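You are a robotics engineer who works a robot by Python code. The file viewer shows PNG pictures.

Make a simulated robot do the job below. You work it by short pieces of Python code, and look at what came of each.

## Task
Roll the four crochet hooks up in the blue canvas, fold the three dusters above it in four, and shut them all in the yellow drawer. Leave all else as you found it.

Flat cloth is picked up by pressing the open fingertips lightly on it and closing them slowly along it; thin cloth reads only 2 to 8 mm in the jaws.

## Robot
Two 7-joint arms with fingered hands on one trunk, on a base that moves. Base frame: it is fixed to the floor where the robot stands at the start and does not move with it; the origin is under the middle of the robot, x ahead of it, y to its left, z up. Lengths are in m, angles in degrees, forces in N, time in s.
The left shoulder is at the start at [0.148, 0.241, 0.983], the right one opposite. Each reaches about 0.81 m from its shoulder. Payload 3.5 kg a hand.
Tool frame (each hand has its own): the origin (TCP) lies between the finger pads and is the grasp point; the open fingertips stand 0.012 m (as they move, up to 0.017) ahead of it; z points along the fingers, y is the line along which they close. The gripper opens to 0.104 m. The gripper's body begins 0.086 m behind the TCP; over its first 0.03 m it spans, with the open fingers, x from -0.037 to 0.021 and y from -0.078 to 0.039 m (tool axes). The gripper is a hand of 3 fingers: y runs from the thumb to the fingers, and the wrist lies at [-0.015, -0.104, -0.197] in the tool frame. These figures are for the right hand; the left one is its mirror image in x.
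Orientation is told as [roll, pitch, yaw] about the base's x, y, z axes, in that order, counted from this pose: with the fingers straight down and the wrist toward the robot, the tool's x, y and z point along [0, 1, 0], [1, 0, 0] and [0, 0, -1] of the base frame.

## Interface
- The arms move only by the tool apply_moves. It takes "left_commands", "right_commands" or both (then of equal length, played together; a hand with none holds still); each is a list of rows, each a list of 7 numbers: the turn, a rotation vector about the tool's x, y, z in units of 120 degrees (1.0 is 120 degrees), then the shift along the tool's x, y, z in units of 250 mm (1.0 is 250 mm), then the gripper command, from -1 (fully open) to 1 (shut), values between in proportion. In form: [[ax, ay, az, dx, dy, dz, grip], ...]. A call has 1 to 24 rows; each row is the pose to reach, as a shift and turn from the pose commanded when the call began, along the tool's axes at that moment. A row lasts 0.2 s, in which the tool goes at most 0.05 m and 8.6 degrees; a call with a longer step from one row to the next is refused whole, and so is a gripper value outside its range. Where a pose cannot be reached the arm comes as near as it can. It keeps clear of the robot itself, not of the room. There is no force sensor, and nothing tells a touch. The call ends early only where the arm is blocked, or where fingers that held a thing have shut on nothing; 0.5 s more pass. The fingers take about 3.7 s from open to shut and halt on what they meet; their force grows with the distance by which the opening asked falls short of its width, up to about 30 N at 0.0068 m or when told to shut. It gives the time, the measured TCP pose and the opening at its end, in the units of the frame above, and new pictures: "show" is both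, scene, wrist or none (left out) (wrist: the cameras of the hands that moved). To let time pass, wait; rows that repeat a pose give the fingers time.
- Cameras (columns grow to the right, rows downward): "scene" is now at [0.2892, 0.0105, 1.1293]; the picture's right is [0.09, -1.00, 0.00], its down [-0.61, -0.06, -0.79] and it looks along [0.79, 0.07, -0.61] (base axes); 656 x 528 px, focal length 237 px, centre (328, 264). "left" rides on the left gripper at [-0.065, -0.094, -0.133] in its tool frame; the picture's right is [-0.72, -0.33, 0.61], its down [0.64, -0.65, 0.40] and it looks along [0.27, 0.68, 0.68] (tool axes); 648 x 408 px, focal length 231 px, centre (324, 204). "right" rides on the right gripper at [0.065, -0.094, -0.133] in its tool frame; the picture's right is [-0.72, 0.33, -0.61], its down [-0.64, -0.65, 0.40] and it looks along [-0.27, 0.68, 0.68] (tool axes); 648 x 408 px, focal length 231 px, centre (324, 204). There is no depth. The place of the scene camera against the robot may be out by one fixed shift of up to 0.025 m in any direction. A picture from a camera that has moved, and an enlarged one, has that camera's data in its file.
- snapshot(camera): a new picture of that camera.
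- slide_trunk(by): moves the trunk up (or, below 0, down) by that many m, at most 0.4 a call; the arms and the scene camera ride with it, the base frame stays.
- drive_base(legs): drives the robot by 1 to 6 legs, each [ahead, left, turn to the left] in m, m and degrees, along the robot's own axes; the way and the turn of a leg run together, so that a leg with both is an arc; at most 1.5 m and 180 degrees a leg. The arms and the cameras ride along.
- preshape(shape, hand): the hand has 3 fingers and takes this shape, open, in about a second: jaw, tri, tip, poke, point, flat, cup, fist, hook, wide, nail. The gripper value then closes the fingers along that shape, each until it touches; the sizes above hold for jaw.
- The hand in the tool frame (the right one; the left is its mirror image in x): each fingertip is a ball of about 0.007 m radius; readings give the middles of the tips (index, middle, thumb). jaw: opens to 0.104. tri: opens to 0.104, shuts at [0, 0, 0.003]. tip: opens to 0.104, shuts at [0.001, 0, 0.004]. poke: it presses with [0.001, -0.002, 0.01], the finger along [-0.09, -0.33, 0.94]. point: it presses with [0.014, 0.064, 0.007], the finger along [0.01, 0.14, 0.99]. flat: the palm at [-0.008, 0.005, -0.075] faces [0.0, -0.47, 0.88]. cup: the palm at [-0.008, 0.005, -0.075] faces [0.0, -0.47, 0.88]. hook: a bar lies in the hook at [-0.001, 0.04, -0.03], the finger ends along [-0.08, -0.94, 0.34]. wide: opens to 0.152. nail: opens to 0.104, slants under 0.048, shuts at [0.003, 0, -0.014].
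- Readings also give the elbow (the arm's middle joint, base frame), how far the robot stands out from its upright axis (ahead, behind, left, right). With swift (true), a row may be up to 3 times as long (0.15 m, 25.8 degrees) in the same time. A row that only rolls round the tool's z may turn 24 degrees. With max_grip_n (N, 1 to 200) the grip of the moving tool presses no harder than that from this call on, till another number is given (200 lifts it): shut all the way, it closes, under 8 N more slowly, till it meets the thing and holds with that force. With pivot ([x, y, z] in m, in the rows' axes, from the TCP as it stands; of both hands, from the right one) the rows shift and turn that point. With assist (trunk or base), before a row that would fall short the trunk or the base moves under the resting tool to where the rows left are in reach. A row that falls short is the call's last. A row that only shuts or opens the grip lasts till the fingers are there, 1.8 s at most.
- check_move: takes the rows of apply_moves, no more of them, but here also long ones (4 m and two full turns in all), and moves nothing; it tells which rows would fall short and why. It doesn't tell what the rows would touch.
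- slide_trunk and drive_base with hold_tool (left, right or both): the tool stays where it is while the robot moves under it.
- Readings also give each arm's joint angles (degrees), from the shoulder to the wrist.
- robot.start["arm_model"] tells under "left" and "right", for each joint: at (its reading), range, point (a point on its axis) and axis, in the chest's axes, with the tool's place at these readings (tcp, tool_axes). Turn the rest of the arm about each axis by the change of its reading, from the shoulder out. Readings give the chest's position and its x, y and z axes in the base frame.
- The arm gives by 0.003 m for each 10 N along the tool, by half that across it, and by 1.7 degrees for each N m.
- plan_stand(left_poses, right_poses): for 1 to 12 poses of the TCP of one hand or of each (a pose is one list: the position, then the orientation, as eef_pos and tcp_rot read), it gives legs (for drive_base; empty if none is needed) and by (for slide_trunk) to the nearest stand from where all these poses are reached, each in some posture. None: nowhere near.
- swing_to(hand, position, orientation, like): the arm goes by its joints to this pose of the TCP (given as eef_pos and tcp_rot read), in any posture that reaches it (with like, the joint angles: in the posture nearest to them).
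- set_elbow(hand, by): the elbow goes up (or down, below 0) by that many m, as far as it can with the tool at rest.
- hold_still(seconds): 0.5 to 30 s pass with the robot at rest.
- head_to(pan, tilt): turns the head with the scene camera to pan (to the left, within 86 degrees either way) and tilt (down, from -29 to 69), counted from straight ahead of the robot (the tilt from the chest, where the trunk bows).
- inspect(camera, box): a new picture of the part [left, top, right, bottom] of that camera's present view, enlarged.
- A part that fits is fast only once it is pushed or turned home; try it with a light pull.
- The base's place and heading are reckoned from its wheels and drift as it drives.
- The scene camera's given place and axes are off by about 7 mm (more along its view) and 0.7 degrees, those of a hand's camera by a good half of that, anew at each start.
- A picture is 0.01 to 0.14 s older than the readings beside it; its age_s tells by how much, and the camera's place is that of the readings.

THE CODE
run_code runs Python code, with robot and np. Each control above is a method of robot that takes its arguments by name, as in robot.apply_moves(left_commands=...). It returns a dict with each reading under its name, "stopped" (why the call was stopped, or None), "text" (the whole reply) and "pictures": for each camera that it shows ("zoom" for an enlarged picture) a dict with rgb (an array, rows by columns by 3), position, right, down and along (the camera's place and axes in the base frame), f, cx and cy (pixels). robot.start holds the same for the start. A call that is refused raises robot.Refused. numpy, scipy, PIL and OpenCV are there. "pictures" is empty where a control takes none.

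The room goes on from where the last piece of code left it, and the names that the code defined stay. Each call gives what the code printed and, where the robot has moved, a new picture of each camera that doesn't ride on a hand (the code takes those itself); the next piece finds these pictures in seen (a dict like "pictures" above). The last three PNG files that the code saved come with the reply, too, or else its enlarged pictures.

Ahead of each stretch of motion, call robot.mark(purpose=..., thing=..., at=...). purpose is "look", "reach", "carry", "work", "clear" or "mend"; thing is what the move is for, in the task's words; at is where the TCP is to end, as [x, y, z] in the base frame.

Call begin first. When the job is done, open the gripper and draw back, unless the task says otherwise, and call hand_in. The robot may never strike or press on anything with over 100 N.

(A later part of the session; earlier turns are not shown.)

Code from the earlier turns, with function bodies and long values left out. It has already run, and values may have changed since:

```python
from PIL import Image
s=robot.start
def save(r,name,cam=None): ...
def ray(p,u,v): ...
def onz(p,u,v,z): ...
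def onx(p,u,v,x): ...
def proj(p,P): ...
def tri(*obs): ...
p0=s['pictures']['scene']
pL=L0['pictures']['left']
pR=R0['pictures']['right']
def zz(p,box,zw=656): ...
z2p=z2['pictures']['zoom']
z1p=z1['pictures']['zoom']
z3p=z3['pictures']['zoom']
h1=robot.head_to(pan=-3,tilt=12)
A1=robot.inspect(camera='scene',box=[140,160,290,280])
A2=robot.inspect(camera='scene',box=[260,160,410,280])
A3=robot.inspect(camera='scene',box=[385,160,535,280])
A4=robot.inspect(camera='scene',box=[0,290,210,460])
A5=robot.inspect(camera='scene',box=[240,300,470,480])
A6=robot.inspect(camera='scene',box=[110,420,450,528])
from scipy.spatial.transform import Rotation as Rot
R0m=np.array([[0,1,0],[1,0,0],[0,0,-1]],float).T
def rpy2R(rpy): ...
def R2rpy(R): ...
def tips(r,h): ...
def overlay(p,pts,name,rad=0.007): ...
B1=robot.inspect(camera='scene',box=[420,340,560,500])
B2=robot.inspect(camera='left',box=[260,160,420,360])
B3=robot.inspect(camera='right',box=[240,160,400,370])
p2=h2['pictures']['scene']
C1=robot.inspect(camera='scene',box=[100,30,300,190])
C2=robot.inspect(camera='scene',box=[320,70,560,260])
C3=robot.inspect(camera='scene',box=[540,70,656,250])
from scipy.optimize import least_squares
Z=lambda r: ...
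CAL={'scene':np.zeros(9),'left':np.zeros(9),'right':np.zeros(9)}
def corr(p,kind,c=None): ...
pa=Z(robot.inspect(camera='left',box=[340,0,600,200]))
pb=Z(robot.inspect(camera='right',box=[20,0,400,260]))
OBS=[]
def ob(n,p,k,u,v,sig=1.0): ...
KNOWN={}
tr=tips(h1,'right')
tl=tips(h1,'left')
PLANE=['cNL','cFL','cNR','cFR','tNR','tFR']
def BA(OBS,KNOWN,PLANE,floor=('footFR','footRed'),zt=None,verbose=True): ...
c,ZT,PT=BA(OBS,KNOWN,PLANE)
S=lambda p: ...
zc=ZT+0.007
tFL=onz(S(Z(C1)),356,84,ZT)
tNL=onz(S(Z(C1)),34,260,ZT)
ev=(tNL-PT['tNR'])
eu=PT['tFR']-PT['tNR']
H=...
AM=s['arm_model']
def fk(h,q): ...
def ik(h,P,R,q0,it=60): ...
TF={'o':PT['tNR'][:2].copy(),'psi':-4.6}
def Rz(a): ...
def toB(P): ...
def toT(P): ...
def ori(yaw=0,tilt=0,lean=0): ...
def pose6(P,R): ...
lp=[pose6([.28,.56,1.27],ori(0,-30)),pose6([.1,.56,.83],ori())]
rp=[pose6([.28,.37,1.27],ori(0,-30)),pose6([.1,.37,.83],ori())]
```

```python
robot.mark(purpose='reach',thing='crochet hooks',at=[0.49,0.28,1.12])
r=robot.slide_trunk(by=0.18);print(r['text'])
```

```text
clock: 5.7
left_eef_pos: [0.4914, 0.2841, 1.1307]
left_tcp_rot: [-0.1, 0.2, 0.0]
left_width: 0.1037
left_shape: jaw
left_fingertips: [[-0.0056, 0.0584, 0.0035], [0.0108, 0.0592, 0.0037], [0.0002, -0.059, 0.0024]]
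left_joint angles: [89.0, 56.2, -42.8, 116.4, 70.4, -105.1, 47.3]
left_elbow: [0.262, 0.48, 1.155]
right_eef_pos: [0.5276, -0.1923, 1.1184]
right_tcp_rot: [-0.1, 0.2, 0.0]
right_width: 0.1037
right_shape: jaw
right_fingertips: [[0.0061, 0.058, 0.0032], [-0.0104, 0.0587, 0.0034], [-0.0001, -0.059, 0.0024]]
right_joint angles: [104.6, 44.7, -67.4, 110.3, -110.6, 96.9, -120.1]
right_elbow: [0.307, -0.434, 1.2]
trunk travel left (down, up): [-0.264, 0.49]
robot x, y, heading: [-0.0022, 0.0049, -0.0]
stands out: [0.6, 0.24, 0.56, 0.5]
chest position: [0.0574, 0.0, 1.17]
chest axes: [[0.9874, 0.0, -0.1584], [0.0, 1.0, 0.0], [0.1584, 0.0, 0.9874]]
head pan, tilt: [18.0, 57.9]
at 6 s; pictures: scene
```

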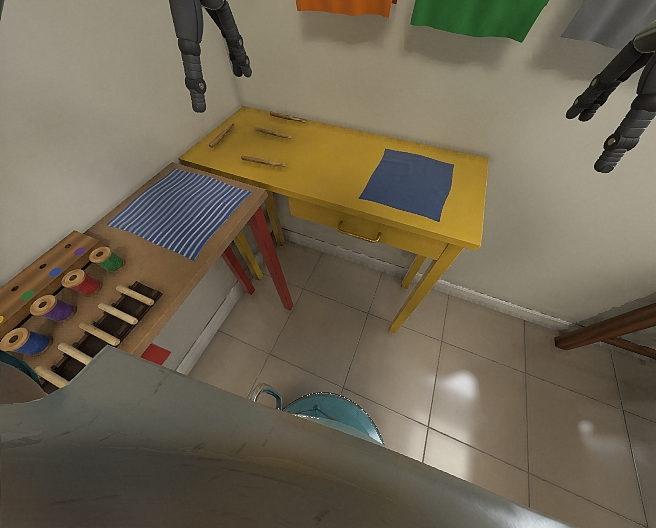

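```python
from scipy.ndimage import uniform_filter1d
HS={'L':'left','R':'right'}
ST={'r':r};CMD={};GR={'left':-1.0,'right':-1.0}
def sync(r=None,hands=('left','right')):
    r=r or ST['r']
    for h in hands: CMD[h]=(np.array(r[h+'_eef_pos']),rpy2R(r[h+'_tcp_rot']))
sync()
def cur(h):
    P,R=CMD[h];return toT(P),Rz(TF['psi']).T@R
def meas(h,r=None):
    r=r or ST['r'];return toT(r[h+'_eef_pos']),Rz(TF['psi']).T@rpy2R(r[h+'_tcp_rot'])
def G(w):return float(np.clip(1-2*w/0.104,-1,1))
def plan(wps,blend=1.6):
    hands=[k for k in 'LR' if any(k in w for w in wps)]
    K={k:[(*cur(HS[k]),GR[HS[k]])] for k in hands};T=[0.0]
    for w in wps:
        c=w.get('n',0.01)
        for k in hands:
            a=K[k][-1];b=w.get(k,(None,None,None))
            b=(a[0] if b[0] is None else np.array(b[0],float),a[1] if b[1] is None else b[1],a[2] if b[2] is None else b[2]);K[k].append(b)
            c=max(c,np.linalg.norm(b[0]-a[0])/w.get('v',0.042),np.degrees(Rot.from_matrix(a[1].T@b[1]).magnitude())/w.get('w',7.5),abs(b[2]-a[2])/w.get('gv',0.11))
        T.append(T[-1]+c)
    T=np.array(T);n=int(np.ceil(T[-1]+blend-1e-6));M=50
    sc=(n-blend)/T[-1];t=np.arange(n*M+1)/M;sp=np.clip((t-blend/2)/sc,0,T[-1]);out={}
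    from scipy.spatial.transform import Slerp
    for k in hands:
        P=np.array([np.interp(sp,T,[x[0][i] for x in K[k]]) for i in range(3)]).T
        g=np.interp(sp,T,[x[2] for x in K[k]])
        Q=Slerp(T,Rot.from_matrix([x[1] for x in K[k]]))(sp).as_quat()
        for i in range(1,len(Q)):
            if Q[i]@Q[i-1]<0:Q[i]*=-1
        A=np.c_[P,Q,g];wd=max(1,int(blend*M)//2*2-1);A=uniform_filter1d(A,wd,axis=0,mode='nearest')[M::M]
        out[HS[k]]=[(a[:3],Rot.from_quat(a[3:7]).as_matrix(),float(np.clip(a[7],-1,1))) for a in A]
    return out
def rows(h,seq,base=None):
    P0,Ra=base or cur(h)
    return [[*map(float,np.degrees(Rot.from_matrix(Ra.T@R).as_rotvec())/120),*map(float,Ra.T@(P-P0)/0.25),g] for P,R,g in seq]
def ang(R):
    a=Rot.from_matrix(R@R0m.T).as_euler('ZXY',degrees=True);return np.round([a[0],a[2],a[1]],1)
def rep(r=None,hands=('left','right')):
    r=r or ST['r']
    for h in hands:
        P,R=meas(h,r);print(h,'T',P.round(4),'yaw,tilt,lean',ang(R),'err',((P-cur(h)[0])*1000).round(1),'w',r[h+'_width'],'elb',toT(r[h+'_elbow']).round(2),'q',r[h+'_joint angles'])
    if r['stopped']:print('STOPPED',r['stopped'])
def play(seq,show=None,quiet=False,**kw):
    n=len(next(iter(seq.values())));parts=int(np.ceil(n/24));ed=np.linspace(0,n,parts+1).round().astype(int)
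    for a,b in zip(ed[:-1],ed[1:]):
        args={h+'_commands':rows(h,sq[a:b]) for h,sq in seq.items()}
        if show and b==n:args['show']=show
        r=robot.apply_moves(**args,**kw);ST['r']=r
        for h,sq in seq.items():
            CMD[h]=(toB(sq[b-1][0]),Rz(TF['psi'])@sq[b-1][1]);GR[h]=sq[b-1][2]
        if r['stopped'] or 'short' in r['text']:
            print(r['text']);rep(r,list(seq));sync(r,list(seq));raise RuntimeError('stopped')
    if not quiet:print('rows',n,'clock',r['clock']);rep(r,list(seq))
    return r
def go(*wps,blend=1.6,**kw):return play(plan(wps,blend),**kw)
def chk(*wps,blend=1.6):
    seq=plan(wps,blend);n=len(next(iter(seq.values())));idx=np.unique(np.linspace(0,n-1,min(n,24)).round().astype(int))
    c=robot.check_move(**{h+'_commands':rows(h,[sq[i] for i in idx]) for h,sq in seq.items()});print(n,'rows:',c['text'])
def mark(purpose,thing,P):robot.mark(purpose=purpose,thing=thing,at=[float(x) for x in toB(P).round(3)])
def chestT(r=None):
    r=r or ST['r'];return toT(r['chest position']),Rz(TF['psi']).T@np.array(r['chest axes']).T
def ikT(h,P,R,chest,q0):
    c,Rc=chest;q,e=ik(h,Rc.T@(np.array(P)-c),Rc.T@R,q0);pts=fk(h,q)[2]@Rc.T+c
    return q,e,pts
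Rc=np.array(r['chest axes']).T
for bu,bv in((-0.32,0.28),(-0.29,0.29)):
    ch=(np.array([bu+0.06,bv,1.17]),Rc)
    for P,R in(([.345,.71,.83],ori()),([.345,.71,.83],ori(0,-10)),([.14,.85,.83],ori(90)),([.08,.66,.83],ori()),([.22,.21,.83],ori()),([.29,.30,.83],ori()),([.05,.25,.84],ori(0,-40))):
        q,e,pts=ikT('left',P,R,ch,r['left_joint angles']);print(P,q.round(0),round(e,4),'elbow',pts[3].round(2),'wrist',pts[5].round(2))
rep()
```

```text
[0.345, 0.71, 0.83] [ 66.  45. -52.  55.  61. -50.   4.] 0.0 elbow [-0.04  0.72  1.05] wrist [0.24 0.73 1.03]
[0.345, 0.71, 0.83] [ 59.  51. -52.  66.  56. -38.  13.] 0.0 elbow [-0.07  0.74  1.05] wrist [0.21 0.73 1.01]
[0.14, 0.85, 0.83] [ 52.  70. -56.  90.  40. -91. 110.] 0.0 elbow [-0.14  0.8   1.09] wrist [0.12 0.75 1.03]
[0.08, 0.66, 0.83] [ 39.  92. -63. 130.  30. -42.  67.] 0.0002 elbow [-0.22  0.82  1.16] wrist [-0.02  0.68  1.03]
[0.22, 0.21, 0.83] [ 70.  -0. -80.  79.  24. -85.  77.] 0.0 elbow [0.03 0.49 1.02] wrist [0.12 0.23 1.03]
[0.29, 0.3, 0.83] [ 70.  10. -73.  76.  27. -75.  64.] 0.0 elbow [0.03 0.55 1.03] wrist [0.19 0.32 1.03]
[0.05, 0.25, 0.84] [  47.    7. -107.  115.  -43. -114.   90.] 0.0002 elbow [-0.06  0.53  0.92] wrist [-0.16  0.27  0.92]
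[0.345, 0.71, 0.83] [ 61.  51. -52.  69.  58. -51.  14.] 0.0 elbow [-0.04  0.75  1.05] wrist [0.24 0.73 1.03]
[0.345, 0.71, 0.83] [ 54.  56. -52.  78.  51. -39.  24.] 0.0002 elbow [-0.07  0.77  1.05] wrist [0.21 0.73 1.01]
[0.14, 0.85, 0.83] [ 50.  76. -58.  99.  42. -91. 115.] 0.0 elbow [-0.14  0.82  1.1 ] wrist [0.12 0.75 1.03]
[0.08, 0.66, 0.83] [ 39.  96. -68. 135.  22. -42.  75.] 0.0 elbow [-0.2   0.83  1.17] wrist [-0.02  0.68  1.03]
[0.22, 0.21, 0.83] [ 69.  -1. -82.  85.  23. -89.  81.] 0.0 elbow [0.05 0.5  1.02] wrist [0.12 0.23 1.03]
[0.29, 0.3, 0.83] [ 69.  11. -75.  83.  25. -80.  69.] 0.0 elbow [0.05 0.56 1.02] wrist [0.19 0.32 1.03]
[0.05, 0.25, 0.84] [  40.    5. -105.  114.  -51. -114.   85.] 0.0002 elbow [-0.06  0.53  0.9 ] wrist [-0.16  0.27  0.92]
left T [-0.144   0.4932  1.1307] yaw,tilt,lean [ 4.6  0.2 -0.1] err [0. 0. 0.] w 0.1037 elb [-0.39  0.67  1.15] q [89.0, 56.2, -42.8, 116.4, 70.4, -105.1, 47.3]
right T [-0.0697  0.0213  1.1184] yaw,tilt,lean [ 4.6  0.2 -0.1] err [0. 0. 0.] w 0.1037 elb [-0.27 -0.24  1.2 ] q [104.6, 44.7, -67.4, 110.3, -110.6, 96.9, -120.1]
at 6 s; pictures: none, as the robot has not moved
```

```python
p3=seen['scene']
mark('reach','crochet hooks',[0.10,0.60,0.97])
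Rn=Rz(4.6)@ori()
r=go(dict(L=(toT([0.42,0.32,0.98]),Rn,G(0.040)),R=(toT([0.44,-0.35,0.99]),Rn,G(0.050))))
print(r['left_fingertips'],r['right_fingertips'])
tgt=toB([-0.31,0.28,0]);b=r['robot x, y, heading'];print(tgt,b)
d=tgt[:2]-b[:2]
# one arc: the leg's way is turned by half of its turn
leg=Rz(4.6/2)@np.r_[d,0];print(leg)
r=robot.drive_base(legs=[[float(leg[0]),float(leg[1]),-4.6]]);ST['r']=r;sync();print(r['text']);rep()
print(toT(np.r_[r['robot x, y, heading'][:2],0]))
```

```text
rows 13 clock 8.7
left T [-0.2181  0.5236  0.9807] yaw,tilt,lean [ 4.6 -0.3  0. ] err [-0.   0.3  0.7] w 0.0384 elb [-0.53  0.72  1.15] q [60.7, 85.4, -47.7, 139.4, 60.7, -72.7, 56.4]
right T [-0.1446 -0.1434  0.9907] yaw,tilt,lean [4.6 0.1 0. ] err [-0.2 -0.4  0.7] w 0.0517 elb [-0.45 -0.36  1.17] q [83.6, 87.4, -69.3, 132.2, -114.0, 68.6, -131.1]
[[-0.0059, 0.0253, 0.0041], [0.0107, 0.0257, 0.0039], [-0.0002, -0.0269, 0.0028]] [[0.0061, 0.0317, 0.003], [-0.0106, 0.0326, 0.0035], [0.0001, -0.0355, 0.0032]]
[0.3088 0.0849 0.    ] [-0.0023, 0.0049, -0.0]
[0.3077 0.0924 0.    ]
clock: 11.0
left_eef_pos: [0.7474, 0.3621, 0.9809]
left_tcp_rot: [0.0, -0.3, -5.1]
left_width: 0.0388
left_shape: jaw
left_fingertips: [[-0.0059, 0.0276, 0.0036], [0.0114, 0.0268, 0.0041], [-0.0004, -0.0282, 0.0028]]
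left_joint angles: [60.8, 85.3, -47.6, 139.3, 60.8, -72.8, 56.4]
left_elbow: [0.472, 0.607, 1.153]
right_eef_pos: [0.7069, -0.307, 0.9904]
right_tcp_rot: [0.0, -0.1, -5.1]
right_width: 0.0494
right_shape: jaw
right_fingertips: [[0.0061, 0.0317, 0.003], [-0.0106, 0.0326, 0.0035], [0.0001, -0.0328, 0.0024]]
right_joint angles: [83.5, 87.4, -69.3, 132.3, -114.3, 68.5, -130.8]
right_elbow: [0.369, -0.468, 1.165]
trunk travel left (down, up): [-0.264, 0.49]
robot x, y, heading: [0.3004, 0.0818, -5.3]
stands out: [0.51, 0.24, 0.61, 0.61]
chest position: [0.3569, 0.0757, 1.1697]
chest axes: [[0.9833, -0.0889, -0.1586], [0.0901, 0.9959, 0.0], [0.158, -0.0143, 0.9873]]
head pan, tilt: [18.0, 57.9]
left T [0.1049 0.5915 0.9809] yaw,tilt,lean [-0.5 -0.3  0. ] err [0. 0. 0.] w 0.0388 elb [-0.19  0.81  1.15] q [60.8, 85.3, -47.6, 139.3, 60.8, -72.8, 56.4]
right T [ 0.1182 -0.0787  0.9904] yaw,tilt,lean [-0.5 -0.1 -0. ] err [0. 0. 0.] w 0.0494 elb [-0.21 -0.27  1.16] q [83.5, 87.4, -69.3, 132.3, -114.3, 68.5, -130.8]
[-0.3182  0.2763  0.    ]
at 11 s; pictures: scene
```

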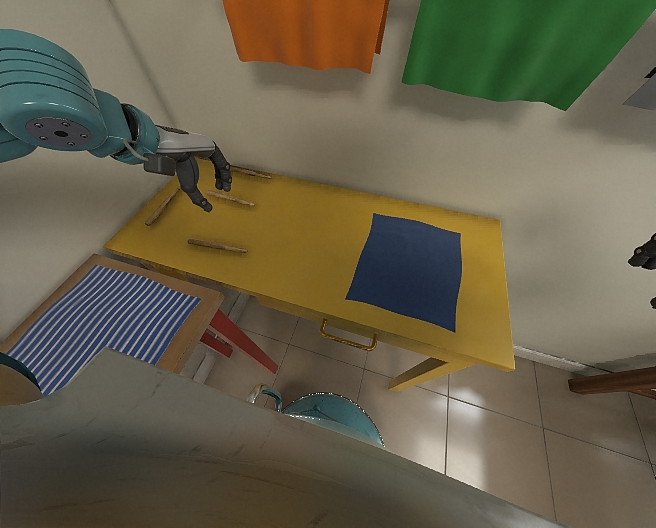

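```python
def snap(c):return robot.snapshot(camera=c)['pictures'][c]
def zoom(c,box):return robot.inspect(camera=c,box=[int(round(x)) for x in box])['pictures']['zoom']
def sv(p,name):Image.fromarray(p['rgb']).save(name+'.png')
def zoomT(c,pts,pad=15,p=None):
    p=p or snap(c);uv=np.array([proj(corr(p,c),toB(P)) for P in pts]);H,W=p['rgb'].shape[:2]
    lo=uv.min(0)-pad;hi=uv.max(0)+pad;ce=(lo+hi)/2;w=max(hi[0]-lo[0],(hi[1]-lo[1])*W/H,W/6);w=min(w,W);hh=w*H/W
    x0=np.clip(ce[0]-w/2,0,W-w);y0=np.clip(ce[1]-hh/2,0,H-hh)
    return zoom(c,[x0,y0,x0+w,y0+hh])
pS=snap('scene');pL1=snap('left');pR1=snap('right')
D1=zoom('scene',[330,195,530,385]);sv(D1,'a');sv(pL1,'b');sv(pR1,'c')
```

```text
at 11 s; pictures: a.png, b.png, c.png
```

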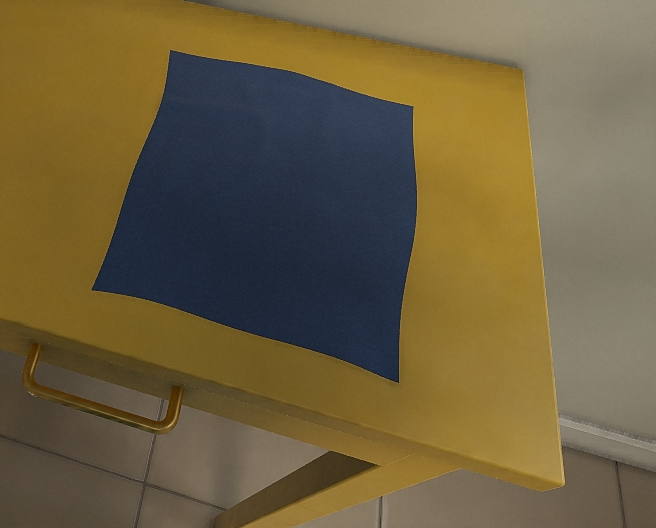

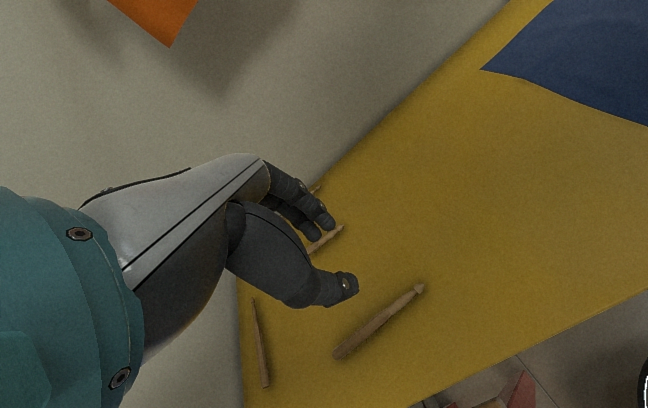

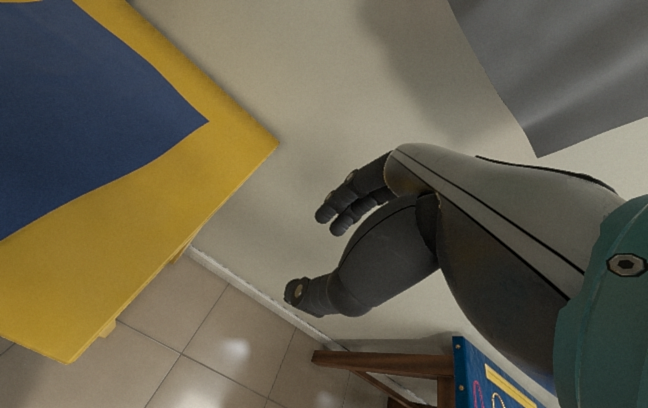

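```python
D2=zoom('scene',[95,145,285,290]);sv(D2,'a')
D3=zoom('left',[200,200,480,400]);sv(D3,'b')
D4=zoom('scene',[210,0,656,150]);sv(D4,'c')
```

```text
at 11 s; pictures: a.png, b.png, c.png
```

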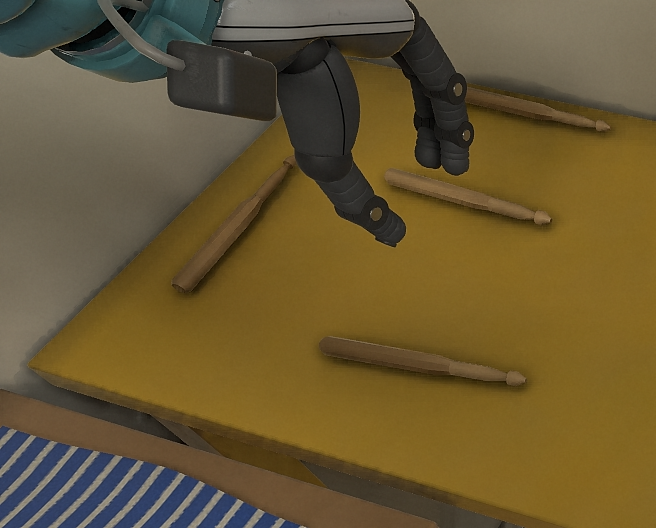

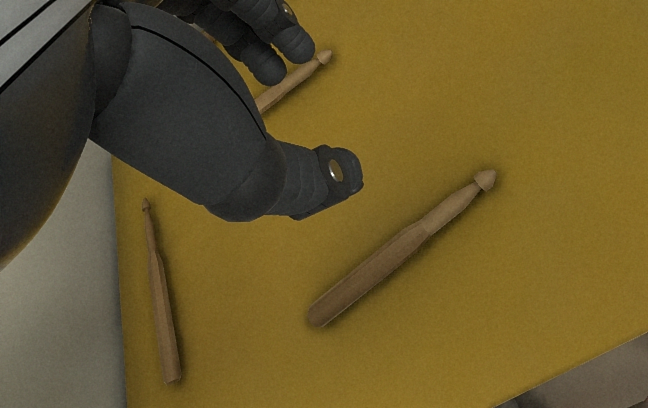

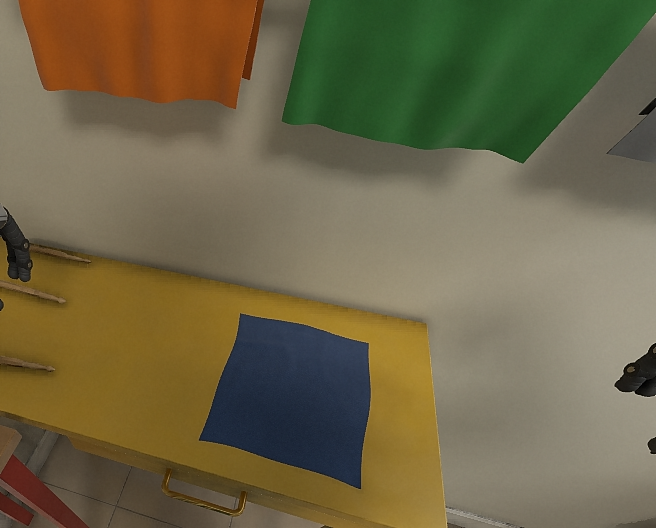

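```python
OB2=[o+(0,) for o in OBS]
KN2={n:(P,0) for n,P in KNOWN.items()}
def ob(n,p,k,u,v,sig=1.5,st=1): OB2.append((n,p,k,u,v,sig,st))
for n,l in {'nB':[(Z(C1),317,252)],'nT':[(Z(C1),512,283),(Z(A4),451,321),(z1p,443,275)],
 'mB':[(Z(C1),396,149),(Z(A4),356,190),(z1p,334,170)],'mT':[(Z(C1),551,183),(Z(A4),522,198),(z1p,483,184)],
 'fB':[(Z(C1),471,100),(Z(A4),455,128),(z1p,407,123)],'fT':[(Z(C1),618,126),(Z(A4),599,130),(z1p,543,133)],
 'lB':[(Z(C1),185,208),(Z(A4),37,316),(z1p,110,243)],'lT':[(Z(A4),261,189),(z1p,253,163)],
 'tNL':[(Z(C1),34,260)],'tFL':[(Z(C1),356,84),(Z(A4),343,124)],
 'oBR':[(Z(A1),542,337),(z3p,195,108)],'oKR':[(Z(A1),564,305),(z3p,202,96)],'nBL':[(Z(A2),103,349),(z3p,225,114)],'nBR':[(Z(A2),500,361),(z3p,372,118)],'gBL':[(Z(A3),57,339),(z3p,417,108)]}.items():
    for p,u,v in l: ob(n,p,'scene',u,v,1.5,0)
for n,p,k,u,v in [('cFL',D1,'scene',171,50),('cFR',D1,'scene',413,106),('cNL',D1,'scene',92,290),('cNR',D1,'scene',399,383),('tFR',D1,'scene',523,69),('tNR',D1,'scene',564,485),
 ('hL',D1,'scene',35,345),('hR',D1,'scene',177,389),
 ('nB',D2,'scene',324,345),('nT',D2,'scene',526,380),('mB',D2,'scene',388,176),('mT',D2,'scene',551,220),('fT',D2,'scene',611,128),('lB',D2,'scene',181,286),('tNL',D2,'scene',27,365),
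 ('nB',D3,'left',314,319),('nT',D3,'left',496,171),('mT',D3,'left',332,51),('lB',D3,'left',173,379),('lT',D3,'left',145,198),
 ('oBL',D4,'scene',45,90),('oBR',D4,'scene',236,109),('oKR',D4,'scene',250,80),('nBL',D4,'scene',282,122),('nBR',D4,'scene',523,163),('gBL',D4,'scene',607,153)]: ob(n,p,k,u,v)
for n,p,k,u,v in [('cFL',pL1,'left',480,69.5),('oBL',pL1,'left',170,48),('cFR',pR1,'right',209,122),('tFR',pR1,'right',279,143),('tNR',pR1,'right',68,364),('gBR',pR1,'right',537,158)]: ob(n,p,k,u,v,0.8)
t1=tips(ST['r'],'left');KN2.update(li1=(t1[0],1),lm1=(t1[1],1));ob('li1',D2,'scene',456,161,3);ob('lm1',D2,'scene',429,155,3)
PL2={'cNL':.002,'cFL':.002,'cNR':.002,'cFR':.002,'tNR':-.001,'tFR':-.001,'tNL':-.001,'tFL':-.001}
def BA2(OB,KN,PL,ref=1,zt=None,show=None):
    names=sorted({o[0] for o in OB if o[0] not in KN});sts=sorted({o[6] for o in OB}-{ref})
    X0=[PT[n] if n in PT else tri(*[(corr(o[1],o[2]),o[3],o[4]) for o in OB if o[0]==n])[0] if len({tuple(o[1]['position']) for o in OB if o[0]==n})>1 else [0.8,0.3,0.82] for n in names]
    x0=np.r_[CAL['scene'],CAL['left'][:6],CAL['right'][:6],0.82,np.zeros(3*len(sts)),np.ravel(X0)];k0=22+3*len(sts)
    def un(x): return {'scene':x[:9],'left':np.r_[x[9:15],0,0,0],'right':np.r_[x[15:21],0,0,0]},x[21],dict(zip(names,x[k0:].reshape(-1,3))),{**dict(zip(sts,x[22:k0].reshape(-1,3))),ref:np.zeros(3)}
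    def f(x):
        c,z,P,D=un(x);r=[];cache={};RD={k:Rz(np.degrees(d[2])) for k,d in D.items()}
        for n,p,k,u,v,sg,st in OB:
            if id(p) not in cache:cache[id(p)]=corr(p,k,c[k])
            X=KN[n][0] if n in KN else RD[st]@P[n]+np.r_[D[st][:2],0]
            r+=list((proj(cache[id(p)],X)-[u,v])/sg)
        r+=list(c['scene']/np.r_[.004,.004,.007,.008,.008,.008,.01,.01,.01])
        for k in('left','right'): r+=list(c[k][:6]/np.r_[.002,.002,.004,.005,.005,.005])
        for n,dz in PL.items(): r.append((P[n][2]-z-dz)/0.001)
        for k in sts:r+=list(D[k]/0.03)
        if zt is not None: r.append((z-zt)/0.0007)
        return np.array(r)
    S_=least_squares(f,x0,loss='soft_l1',f_scale=2,x_scale=0.01);c,z,P,D=un(S_.x)
    print('z',z,c,D)
    rr=f(S_.x)[:2*len(OB)].reshape(-1,2)
    print([(OB[i][0],OB[i][2],OB[i][6],rr[i].round(1)) for i in range(len(OB)) if np.abs(rr[i]).max()>1.8])
    return c,z,P
c,ZT,PT=BA2(OB2,KN2,PL2);CAL.update(c)
def setTF():
    a=[np.degrees(np.arctan2(*(PT[b]-PT[a])[1::-1]))-90 for a,b in(('tNR','tNL'),('tFR','tFL'))];print(a)
    TF['psi']=float(np.mean(a));TF['o']=PT['tNR'][:2].copy()
setTF()
for n in PT:print(n,toT(PT[n]))
rep()
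```

```text
z 0.8199934044587885 {'scene': array([-0.0004, -0.0016, -0.0031,  0.0074, -0.0024,  0.0087, -0.0058,
       -0.0052, -0.0076]), 'left': array([-0.0015, -0.0023, -0.0063, -0.0002, -0.0016, -0.007 ,  0.    ,
        0.    ,  0.    ]), 'right': array([ 0.0004,  0.001 ,  0.0042,  0.0014, -0.0006,  0.0046,  0.    ,
        0.    ,  0.    ])} {0: array([-0.0027, -0.0036,  0.0017]), 1: array([0., 0., 0.])}
[]
[np.float64(-4.9782161015675115), np.float64(-4.821270911955793)]
cFL [0.2982 0.3153 0.8219]
cFR [0.294  0.0962 0.8217]
cNL [0.0395 0.3222 0.8216]
cNR [0.0351 0.1033 0.8224]
dBR [0.0166 0.0598 0.6962]
fB [0.3468 0.7739 0.8281]
fT [0.3449 0.6254 0.8275]
footFR [ 0.0418  0.0306 -0.0637]
footRed [-0.0817  0.6015  0.0305]
gBL [0.2811 0.0266 1.1234]
gBR [ 0.2663 -0.1954  1.1127]
hL [0.0138 0.3583 0.7403]
hR [0.0127 0.2387 0.741 ]
lB [0.0889 0.854  0.8269]
lT [0.2374 0.8594 0.8272]
mB [0.2378 0.7745 0.8267]
mT [0.2313 0.6244 0.8258]
nB [0.0733 0.7198 0.8268]
nBL [0.2749 0.3139 1.1196]
nBR [0.2703 0.0872 1.1121]
nT [0.0878 0.5705 0.8268]
oBL [0.2784 0.5886 1.1218]
oBR [0.2712 0.3623 1.1272]
oKR [0.2979 0.356  1.1436]
tFL [0.3705 0.9169 0.8187]
tFR [ 0.3717 -0.0008  0.8194]
tNL [0.0013 0.9164 0.8191]
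tNR [0.     0.     0.8192]
left T [0.0981 0.5903 0.9809] yaw,tilt,lean [-0.2 -0.3  0. ] err [0. 0. 0.] w 0.0388 elb [-0.2   0.81  1.15] q [60.8, 85.3, -47.6, 139.3, 60.8, -72.8, 56.4]
right T [ 0.1149 -0.0799  0.9904] yaw,tilt,lean [-0.2 -0.1  0. ] err [0. 0. 0.] w 0.0494 elb [-0.21 -0.27  1.16] q [83.5, 87.4, -69.3, 132.3, -114.3, 68.5, -130.8]
at 11 s; pictures: none, as the robot has not moved
```

```python
def hookpose(n,d=0.058):
    B,T=toT(PT[n+'B']),toT(PT[n+'T']);e=(B-T)[:2];e/=np.linalg.norm(e)
    return np.r_[B[:2]-d*e,0.833],float(np.degrees(np.arctan2(e[1],e[0]))-90)
for n in 'nmlf':print(n,hookpose(n))
P,y=hookpose('n')
mark('reach','crochet hook',P)
r=go(dict(L=(P+[0,0,0.04],ori(y),G(0.034))),dict(L=(P,None,None),v=0.018),max_grip_n=10)
print(r['left_fingertips'])
a=zoom('left',[220,140,460,300]);sv(a,'a');b=zoomT('scene',[P],30);sv(b,'b')
```

```text
n (array([0.0789, 0.6621, 0.833 ]), 5.545386429881233)
m (array([0.2353, 0.7165, 0.833 ]), -2.445051878042918)
l (array([0.1469, 0.8561, 0.833 ]), -267.9267974935592)
f (array([0.3461, 0.7159, 0.833 ]), -0.7389327337344014)
rows 7 clock 12.8
left T [0.0788 0.6626 0.8326] yaw,tilt,lean [ 5.3 -0.2  0. ] err [-0.2  0.5 -0.4] w 0.0338 elb [-0.23  0.81  1.16] q [42.2, 92.2, -65.8, 129.3, 29.6, -44.5, 72.1]
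[[-0.0058, 0.0236, 0.0041], [0.0114, 0.0247, 0.004], [-0.0002, -0.0257, 0.0033]]
at 13 s; pictures: scene, a.png, b.png
```

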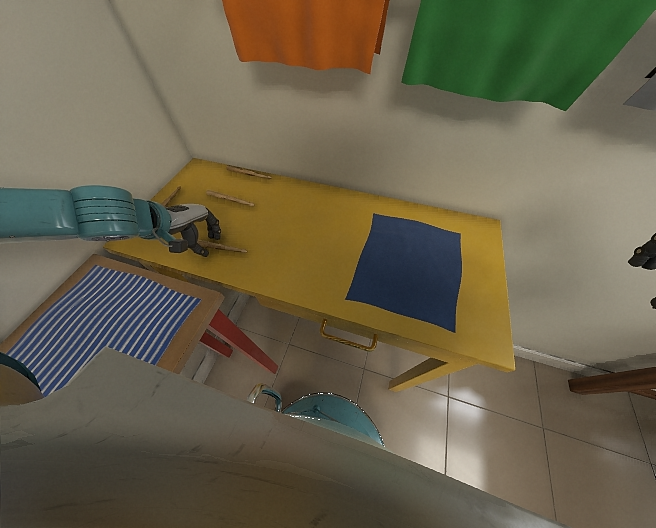

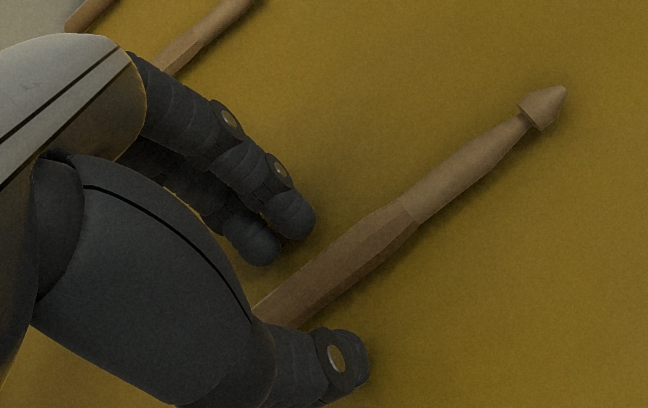

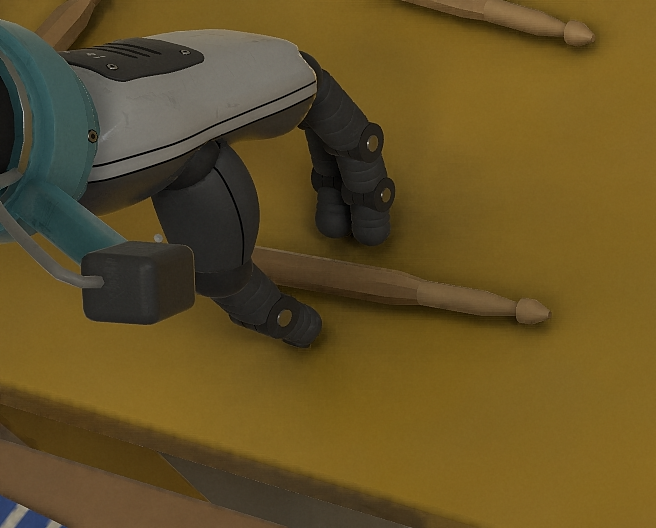

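```python
def grip(h,g,n=1,**kw):
    hs=[h] if isinstance(h,str) else h
    return play({x:[(*cur(x),g)]*n for x in hs},**kw)
r=grip('left',1.0,max_grip_n=10);print(r['left_fingertips'])
a=zoom('left',[220,140,460,300]);sv(a,'a')
```

```text
rows 1 clock 14.6
left T [0.0791 0.6624 0.8335] yaw,tilt,lean [ 5.3 -0.2  0. ] err [0.2 0.3 0.5] w 0.0038 elb [-0.23  0.81  1.16] q [42.2, 92.2, -65.7, 129.3, 29.7, -44.7, 72.0]
[[-0.0055, 0.0083, 0.006], [0.0108, 0.012, 0.0038], [0.0005, -0.014, 0.0032]]
at 15 s; pictures: scene, a.png
```

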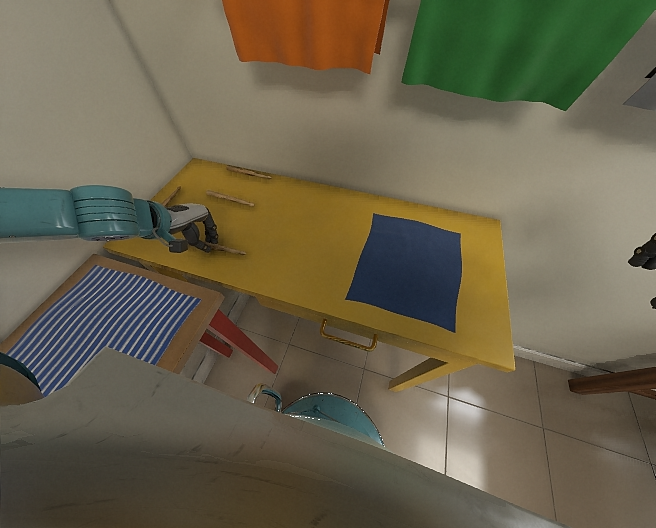

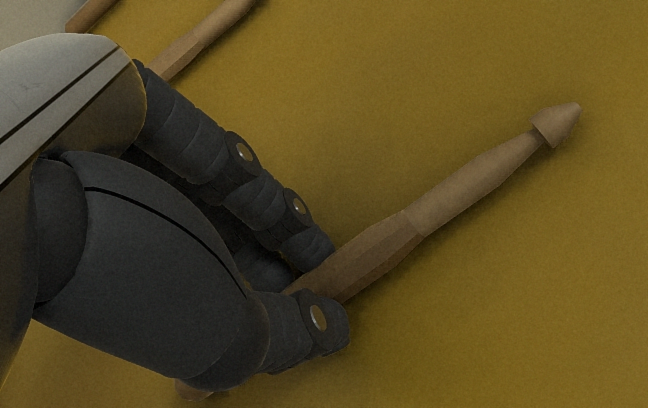

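```python
P=cur('left')[0]
mark('carry','crochet hook',[0.215,0.22,0.835])
r=go(dict(L=(P+[0,0,0.025],None,None),v=0.012),dict(L=([0.15,0.43,0.875],None,None)),dict(L=([0.213,0.225,0.862],ori(2),None)))
print(r['left_fingertips'])
a=zoom('left',[220,120,480,320]);sv(a,'a');b=zoomT('scene',[[0.213,0.30,0.86],[0.213,0.12,0.86]],15);sv(b,'b');c_=snap('right');sv(c_,'c')
```

```text
rows 15 clock 18.1
left T [0.2131 0.2248 0.862 ] yaw,tilt,lean [1.8 0.  0. ] err [ 0.1 -0.2 -0. ] w 0.0038 elb [0.02 0.5  1.02] q [67.9, 2.7, -72.4, 86.8, 21.1, -92.3, 73.1]
[[-0.0055, 0.0083, 0.006], [0.0108, 0.012, 0.0038], [-0.0003, -0.0148, 0.0041]]
at 18 s; pictures: scene, a.png, b.png, c.png
```

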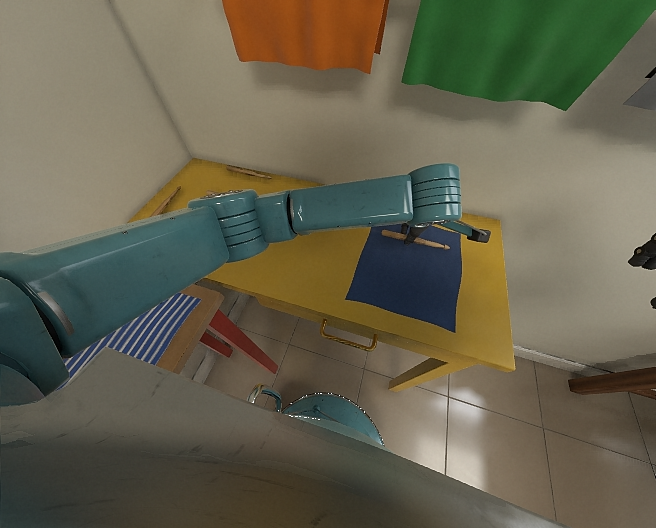

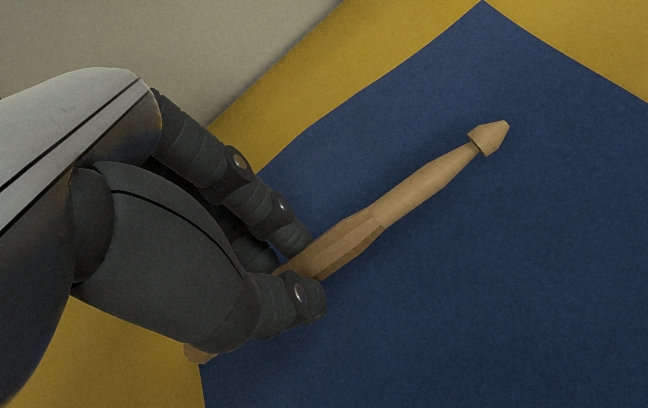

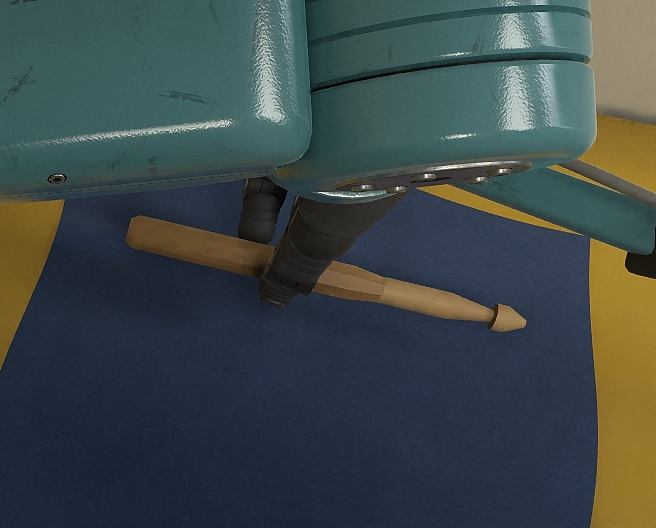

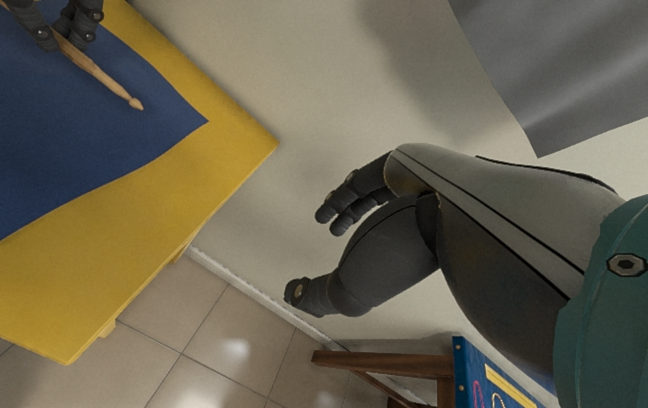

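```python
def triT(*o):
    X,e=tri(*[(corr(p,k),u,v) for p,k,u,v in o]);return toT(X),e
def onT(p,k,u,v,z):return toT(onz(corr(p,k),u,v,z))
T_,e=triT((a,'left',508,123),(b,'scene',526,324),(c_,'right',143,109));print(T_,e)
B_,e=triT((a,'left',188,358),(b,'scene',131,231));print(B_,e,np.linalg.norm(B_-T_))
Pm,Rm=meas('left');print(Rm.T@(T_-Pm),Rm.T@(B_-Pm))
print(np.degrees(np.arctan2(*(B_-T_)[1::-1]))-90)
```

```text
[0.2107 0.1326 0.855 ] [0.0005, 0.0006, 0.0011]
[0.2066 0.2819 0.8604] [0.0001, 0.0001] 0.14948011205131304
[-0.0921 -0.0053  0.007 ] [ 0.0573 -0.0047  0.0016]
1.5709176447788735
at 18 s; pictures: none, as the robot has not moved
```

```python
r=go(dict(L=([0.220,0.222,0.837],ori(-1.2,0,-1.5),None),v=0.015),quiet=True)
mark('clear','crochet hook',[0.22,0.222,0.837])
r=grip('left',G(0.026))
P,y=hookpose('m')
mark('reach','crochet hook',P)
r=go(dict(L=([0.220,0.224,0.875],None,None),v=0.025),dict(L=([0.228,0.45,0.895],ori(y),G(0.034))),dict(L=(P+[0,0,0.04],None,None)),dict(L=(P,None,None),v=0.018))
a=zoom('left',[220,140,460,300]);sv(a,'a');b=zoomT('scene',[[0.3,0.32,0.82],[0.04,0.1,0.82],[0.04,0.32,0.82],[0.3,0.1,0.82]],10);sv(b,'b')
```

```text
rows 1 clock 20.7
left T [0.2204 0.222  0.8373] yaw,tilt,lean [-1.1 -0.2 -1.3] err [ 0.4 -0.   0.3] w 0.027 elb [0.01 0.5  1.01] q [66.7, 3.8, -74.3, 84.2, 21.1, -85.0, 72.0]
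rows 18 clock 24.6
left T [0.2356 0.7174 0.8328] yaw,tilt,lean [-2.2 -0.2 -0.1] err [ 0.4  0.8 -0.2] w 0.0342 elb [-0.14  0.78  1.09] q [55.0, 68.7, -57.7, 87.3, 63.9, -44.1, 19.4]
at 25 s; pictures: scene, a.png, b.png
```

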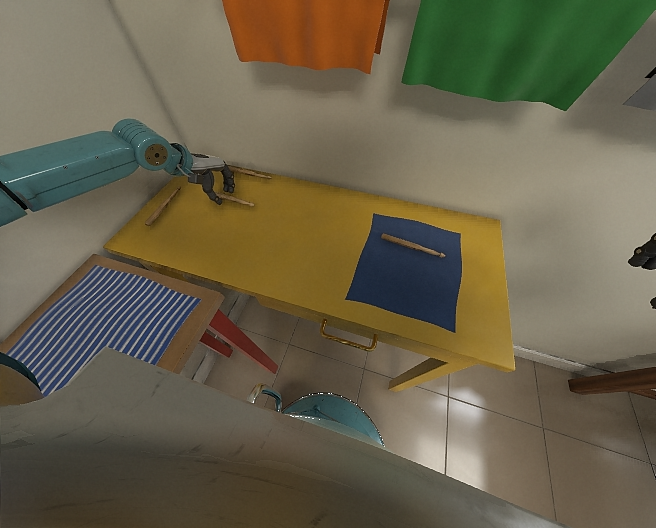

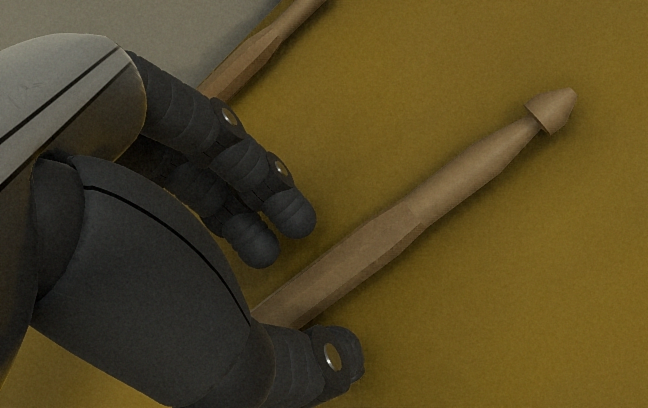

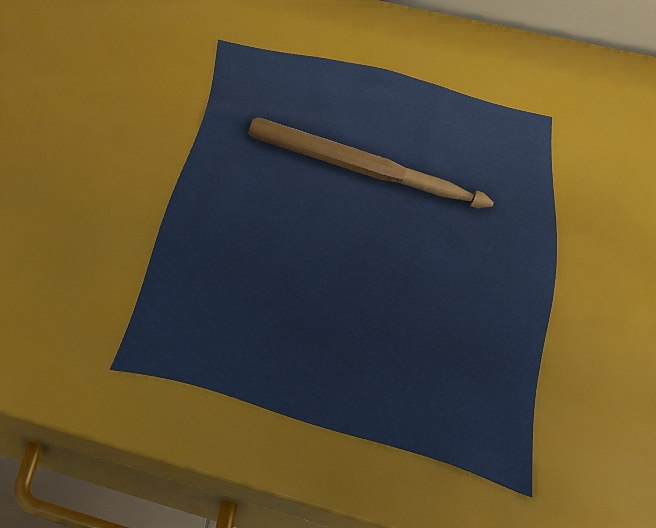

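```python
print(onT(b,'scene',252,126,0.829),onT(b,'scene',494,204,0.829))
r=grip('left',1.0);print(r['left_fingertips'])
P=cur('left')[0]
mark('carry','crochet hook',[0.203,0.222,0.848])
r=go(dict(L=(P+[0,0,0.025],None,None),v=0.012),dict(L=([0.22,0.47,0.875],None,None)),dict(L=([0.203,0.224,0.865],ori(-1.2,0,-1),None)))
print(r['left_fingertips'])
def look3():
    P=cur('left')[0]
    a=zoom('left',[220,120,480,320]);sv(a,'a');b=zoomT('scene',[P+[0,0.08,0],P+[0,-0.1,0]],15);sv(b,'b');c_=zoom('right',[0,0,240,151]);sv(c_,'c');return a,b,c_
a,b,c_=look3()
```

```text
[0.2236 0.2797 0.829 ] [0.2067 0.1312 0.829 ]
rows 1 clock 26.6
left T [0.2357 0.7172 0.8334] yaw,tilt,lean [-2.2 -0.2  0. ] err [0.4 0.6 0.4] w 0.0091 elb [-0.14  0.78  1.09] q [55.0, 68.7, -57.7, 87.4, 63.9, -44.2, 19.4]
[[-0.0061, 0.0109, 0.0033], [0.0121, 0.0085, 0.0033], [-0.0003, -0.013, 0.0033]]
clock: 28.2
left_eef_pos: [0.8811, 0.3796, 0.8654]
left_tcp_rot: [0.0, -0.2, -7.5]
left_width: 0.0
left_shape: jaw
left_fingertips: [[-0.0066, 0.0039, 0.0039], [0.0112, 0.0018, 0.0034], [-0.0002, -0.0047, 0.0026]]
left_joint angles: [57.3, 64.2, -56.4, 103.2, 50.4, -58.0, 38.2]
left_elbow: [0.546, 0.562, 1.076]
right_eef_pos: [0.707, -0.3068, 0.9907]
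right_tcp_rot: [0.0, -0.1, -5.1]
right_width: 0.0494
right_shape: jaw
right_fingertips: [[0.0061, 0.0317, 0.003], [-0.0106, 0.0326, 0.0035], [0.0001, -0.0328, 0.0024]]
right_joint angles: [83.6, 87.4, -69.3, 132.3, -114.3, 68.5, -130.8]
right_elbow: [0.37, -0.468, 1.166]
left joints allow a turn about the tool's z of: [120.0, -160.0]
trunk travel left (down, up): [-0.264, 0.49]
robot x, y, heading: [0.3008, 0.0819, -5.3]
stands out: [0.6, 0.24, 0.57, 0.61]
chest position: [0.3569, 0.076, 1.1698]
chest axes: [[0.9834, -0.0889, -0.1582], [0.0901, 0.9959, -0.0001], [0.1575, -0.0141, 0.9874]]
head pan, tilt: [18.0, 57.9]
stopped in row 6 (left hand): the held thing left the tool; the commanded pose is now the measured one
left T [0.2298 0.6191 0.8654] yaw,tilt,lean [-2.6 -0.2  0. ] err [ 26.8 395.1   0.4] w 0.0 elb [-0.12  0.77  1.08] q [57.3, 64.2, -56.4, 103.2, 50.4, -58.0, 38.2]
STOPPED stopped in row 6 (left hand): the held thing left the tool; the commanded pose is now the measured one
Traceback (most recent call last):
  File "code24", line 5, in <module>
    r=go(dict(L=(P+[0,0,0.025],None,None),v=0.012),dict(L=([0.22,0.47,0.875],None,None)),dict(L=([0.203,0.224,0.865],ori(-1.2,0,-1),None)))
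  File "code14", line 57, in go
    def go(*wps,blend=1.6,**kw):return play(plan(wps,blend),**kw)
                                       ~~~~^^^^^^^^^^^^^^^^^^^^^^
  File "code14", line 54, in play
    print(r['text']);rep(r,list(seq));sync(r,list(seq));raise RuntimeError('stopped')
                                                        ^^^^^^^^^^^^^^^^^^^^^^^^^^^^^
RuntimeError: stopped
at 28 s; pictures: scene
```

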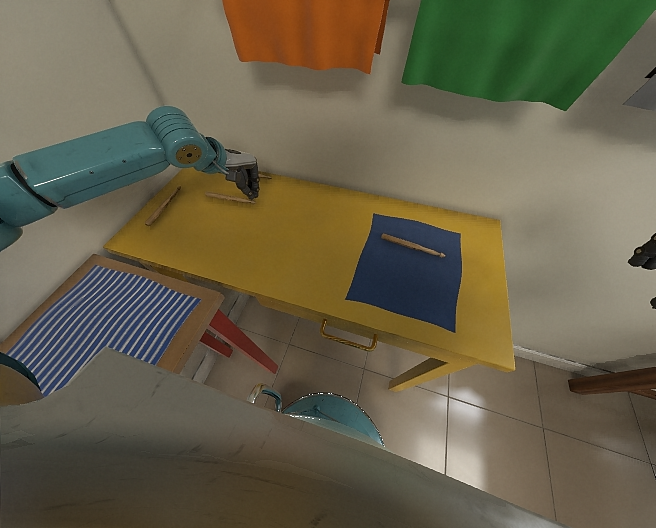

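```python
a=snap('left');sv(a,'a');b=zoom('scene',[140,140,290,260]);sv(b,'b');c_=zoom('left',[180,160,420,360]);sv(c_,'c')
```

```text
at 28 s; pictures: a.png, b.png, c.png
```

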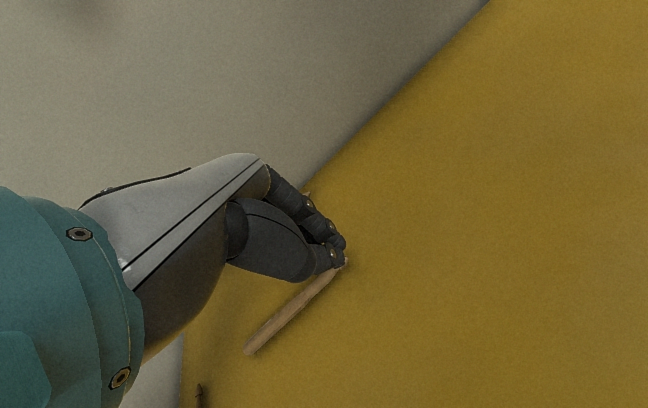

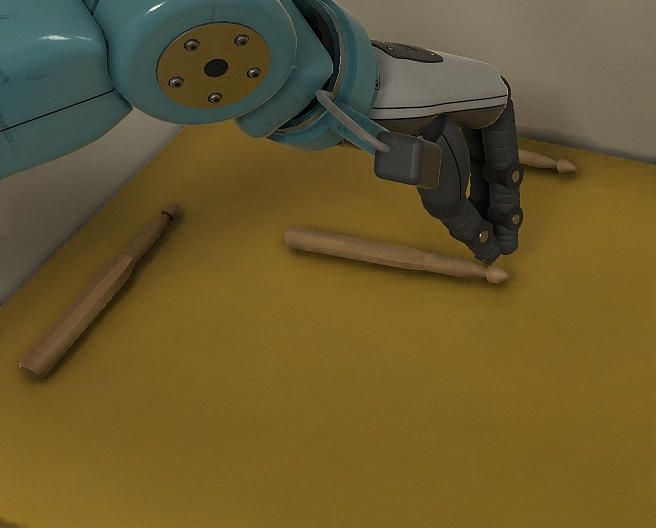

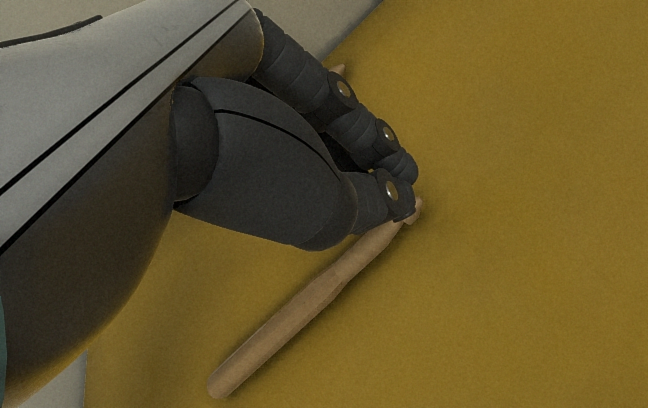

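```python
print(triT((b,'scene',288,237),(c_,'left',216,391)),triT((b,'scene',509,277),(c_,'left',421,198)))
Bm=onT(b,'scene',288,237,0.8268);Tm=onT(b,'scene',509,277,0.8268);print(Bm,Tm)
PT['mB']=toB(Bm);PT['mT']=toB(Tm)
P,y=hookpose('m',0.062);print(P,y)
mark('mend','crochet hook',P)
r=robot.preshape(shape='nail',hand='left');ST['r']=r;GR['left']=-1.0;print(r['left_fingertips'],r['left_width'])
r=go(dict(L=([P[0],P[1],0.852],ori(y),G(0.026))));print(r['left_fingertips'])
a=zoom('left',[220,140,460,300]);sv(a,'a');b=zoomT('scene',[P],30);sv(b,'b')
```

```text
(array([0.2302, 0.7745, 0.8267]), [0.0003, 0.0003]) (array([0.2412, 0.6254, 0.8242]), [0.0001, 0.0001])
[0.2304 0.7748 0.8268] [0.2388 0.6236 0.8268]
[0.2338 0.7129 0.833 ] 3.181497991832714
[[-0.0013, 0.0552, 0.0034], [0.0087, -0.0036, -0.0461], [-0.0002, -0.0562, 0.0031]] 0.0916
rows 16 clock 33.0
left T [0.2338 0.7126 0.8518] yaw,tilt,lean [3.1 0.  0.1] err [ 0.  -0.3 -0.2] w 0.027 elb [-0.14  0.79  1.09] q [54.5, 69.2, -54.5, 91.9, 58.0, -49.9, 29.2]
[[-0.002, 0.018, -0.0139], [0.009, -0.0041, -0.0473], [-0.0011, -0.0227, -0.0148]]
at 33 s; pictures: scene, a.png, b.png
```

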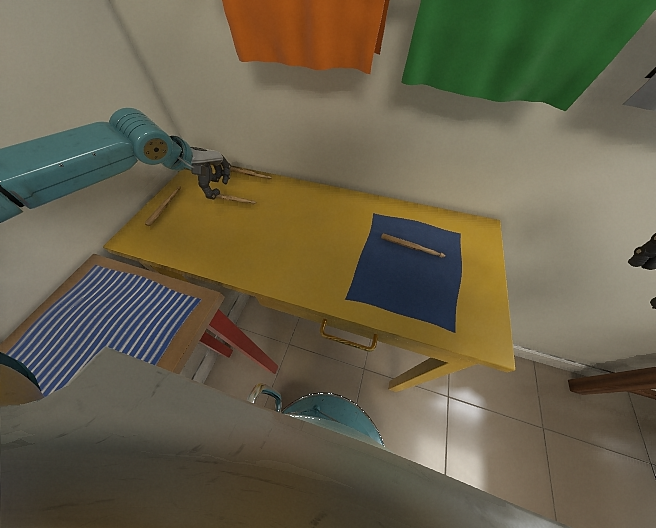

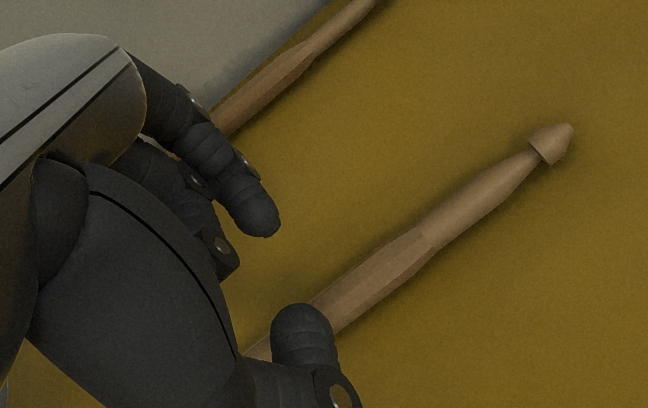

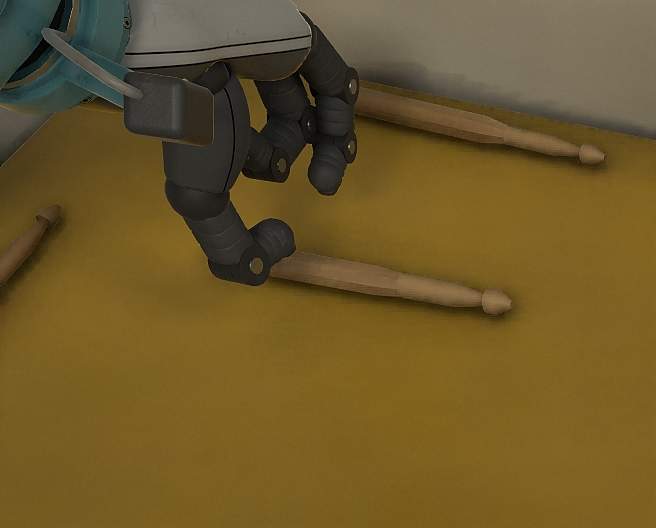

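```python
print(triT((a,'left',573,125),(b,'scene',512,304)))
r=go(dict(L=([0.2365,0.714,0.8125],None,None),v=0.012));print(r['left_fingertips'])
a=zoom('left',[220,140,460,300]);sv(a,'a');b=zoomT('scene',[P],30);sv(b,'b')
```

```text
(array([0.2385, 0.6235, 0.8282]), [0.0, 0.0])
rows 5 clock 34.3
left T [0.2362 0.7137 0.8128] yaw,tilt,lean [3.1 0.1 0.1] err [-0.3 -0.3  0.3] w 0.0274 elb [-0.14  0.78  1.07] q [51.4, 66.3, -55.6, 87.4, 55.5, -45.2, 29.0]
[[-0.0023, 0.0206, -0.0144], [0.0086, -0.0035, -0.0472], [-0.0018, -0.0209, -0.0146]]
at 34 s; pictures: scene, a.png, b.png
```

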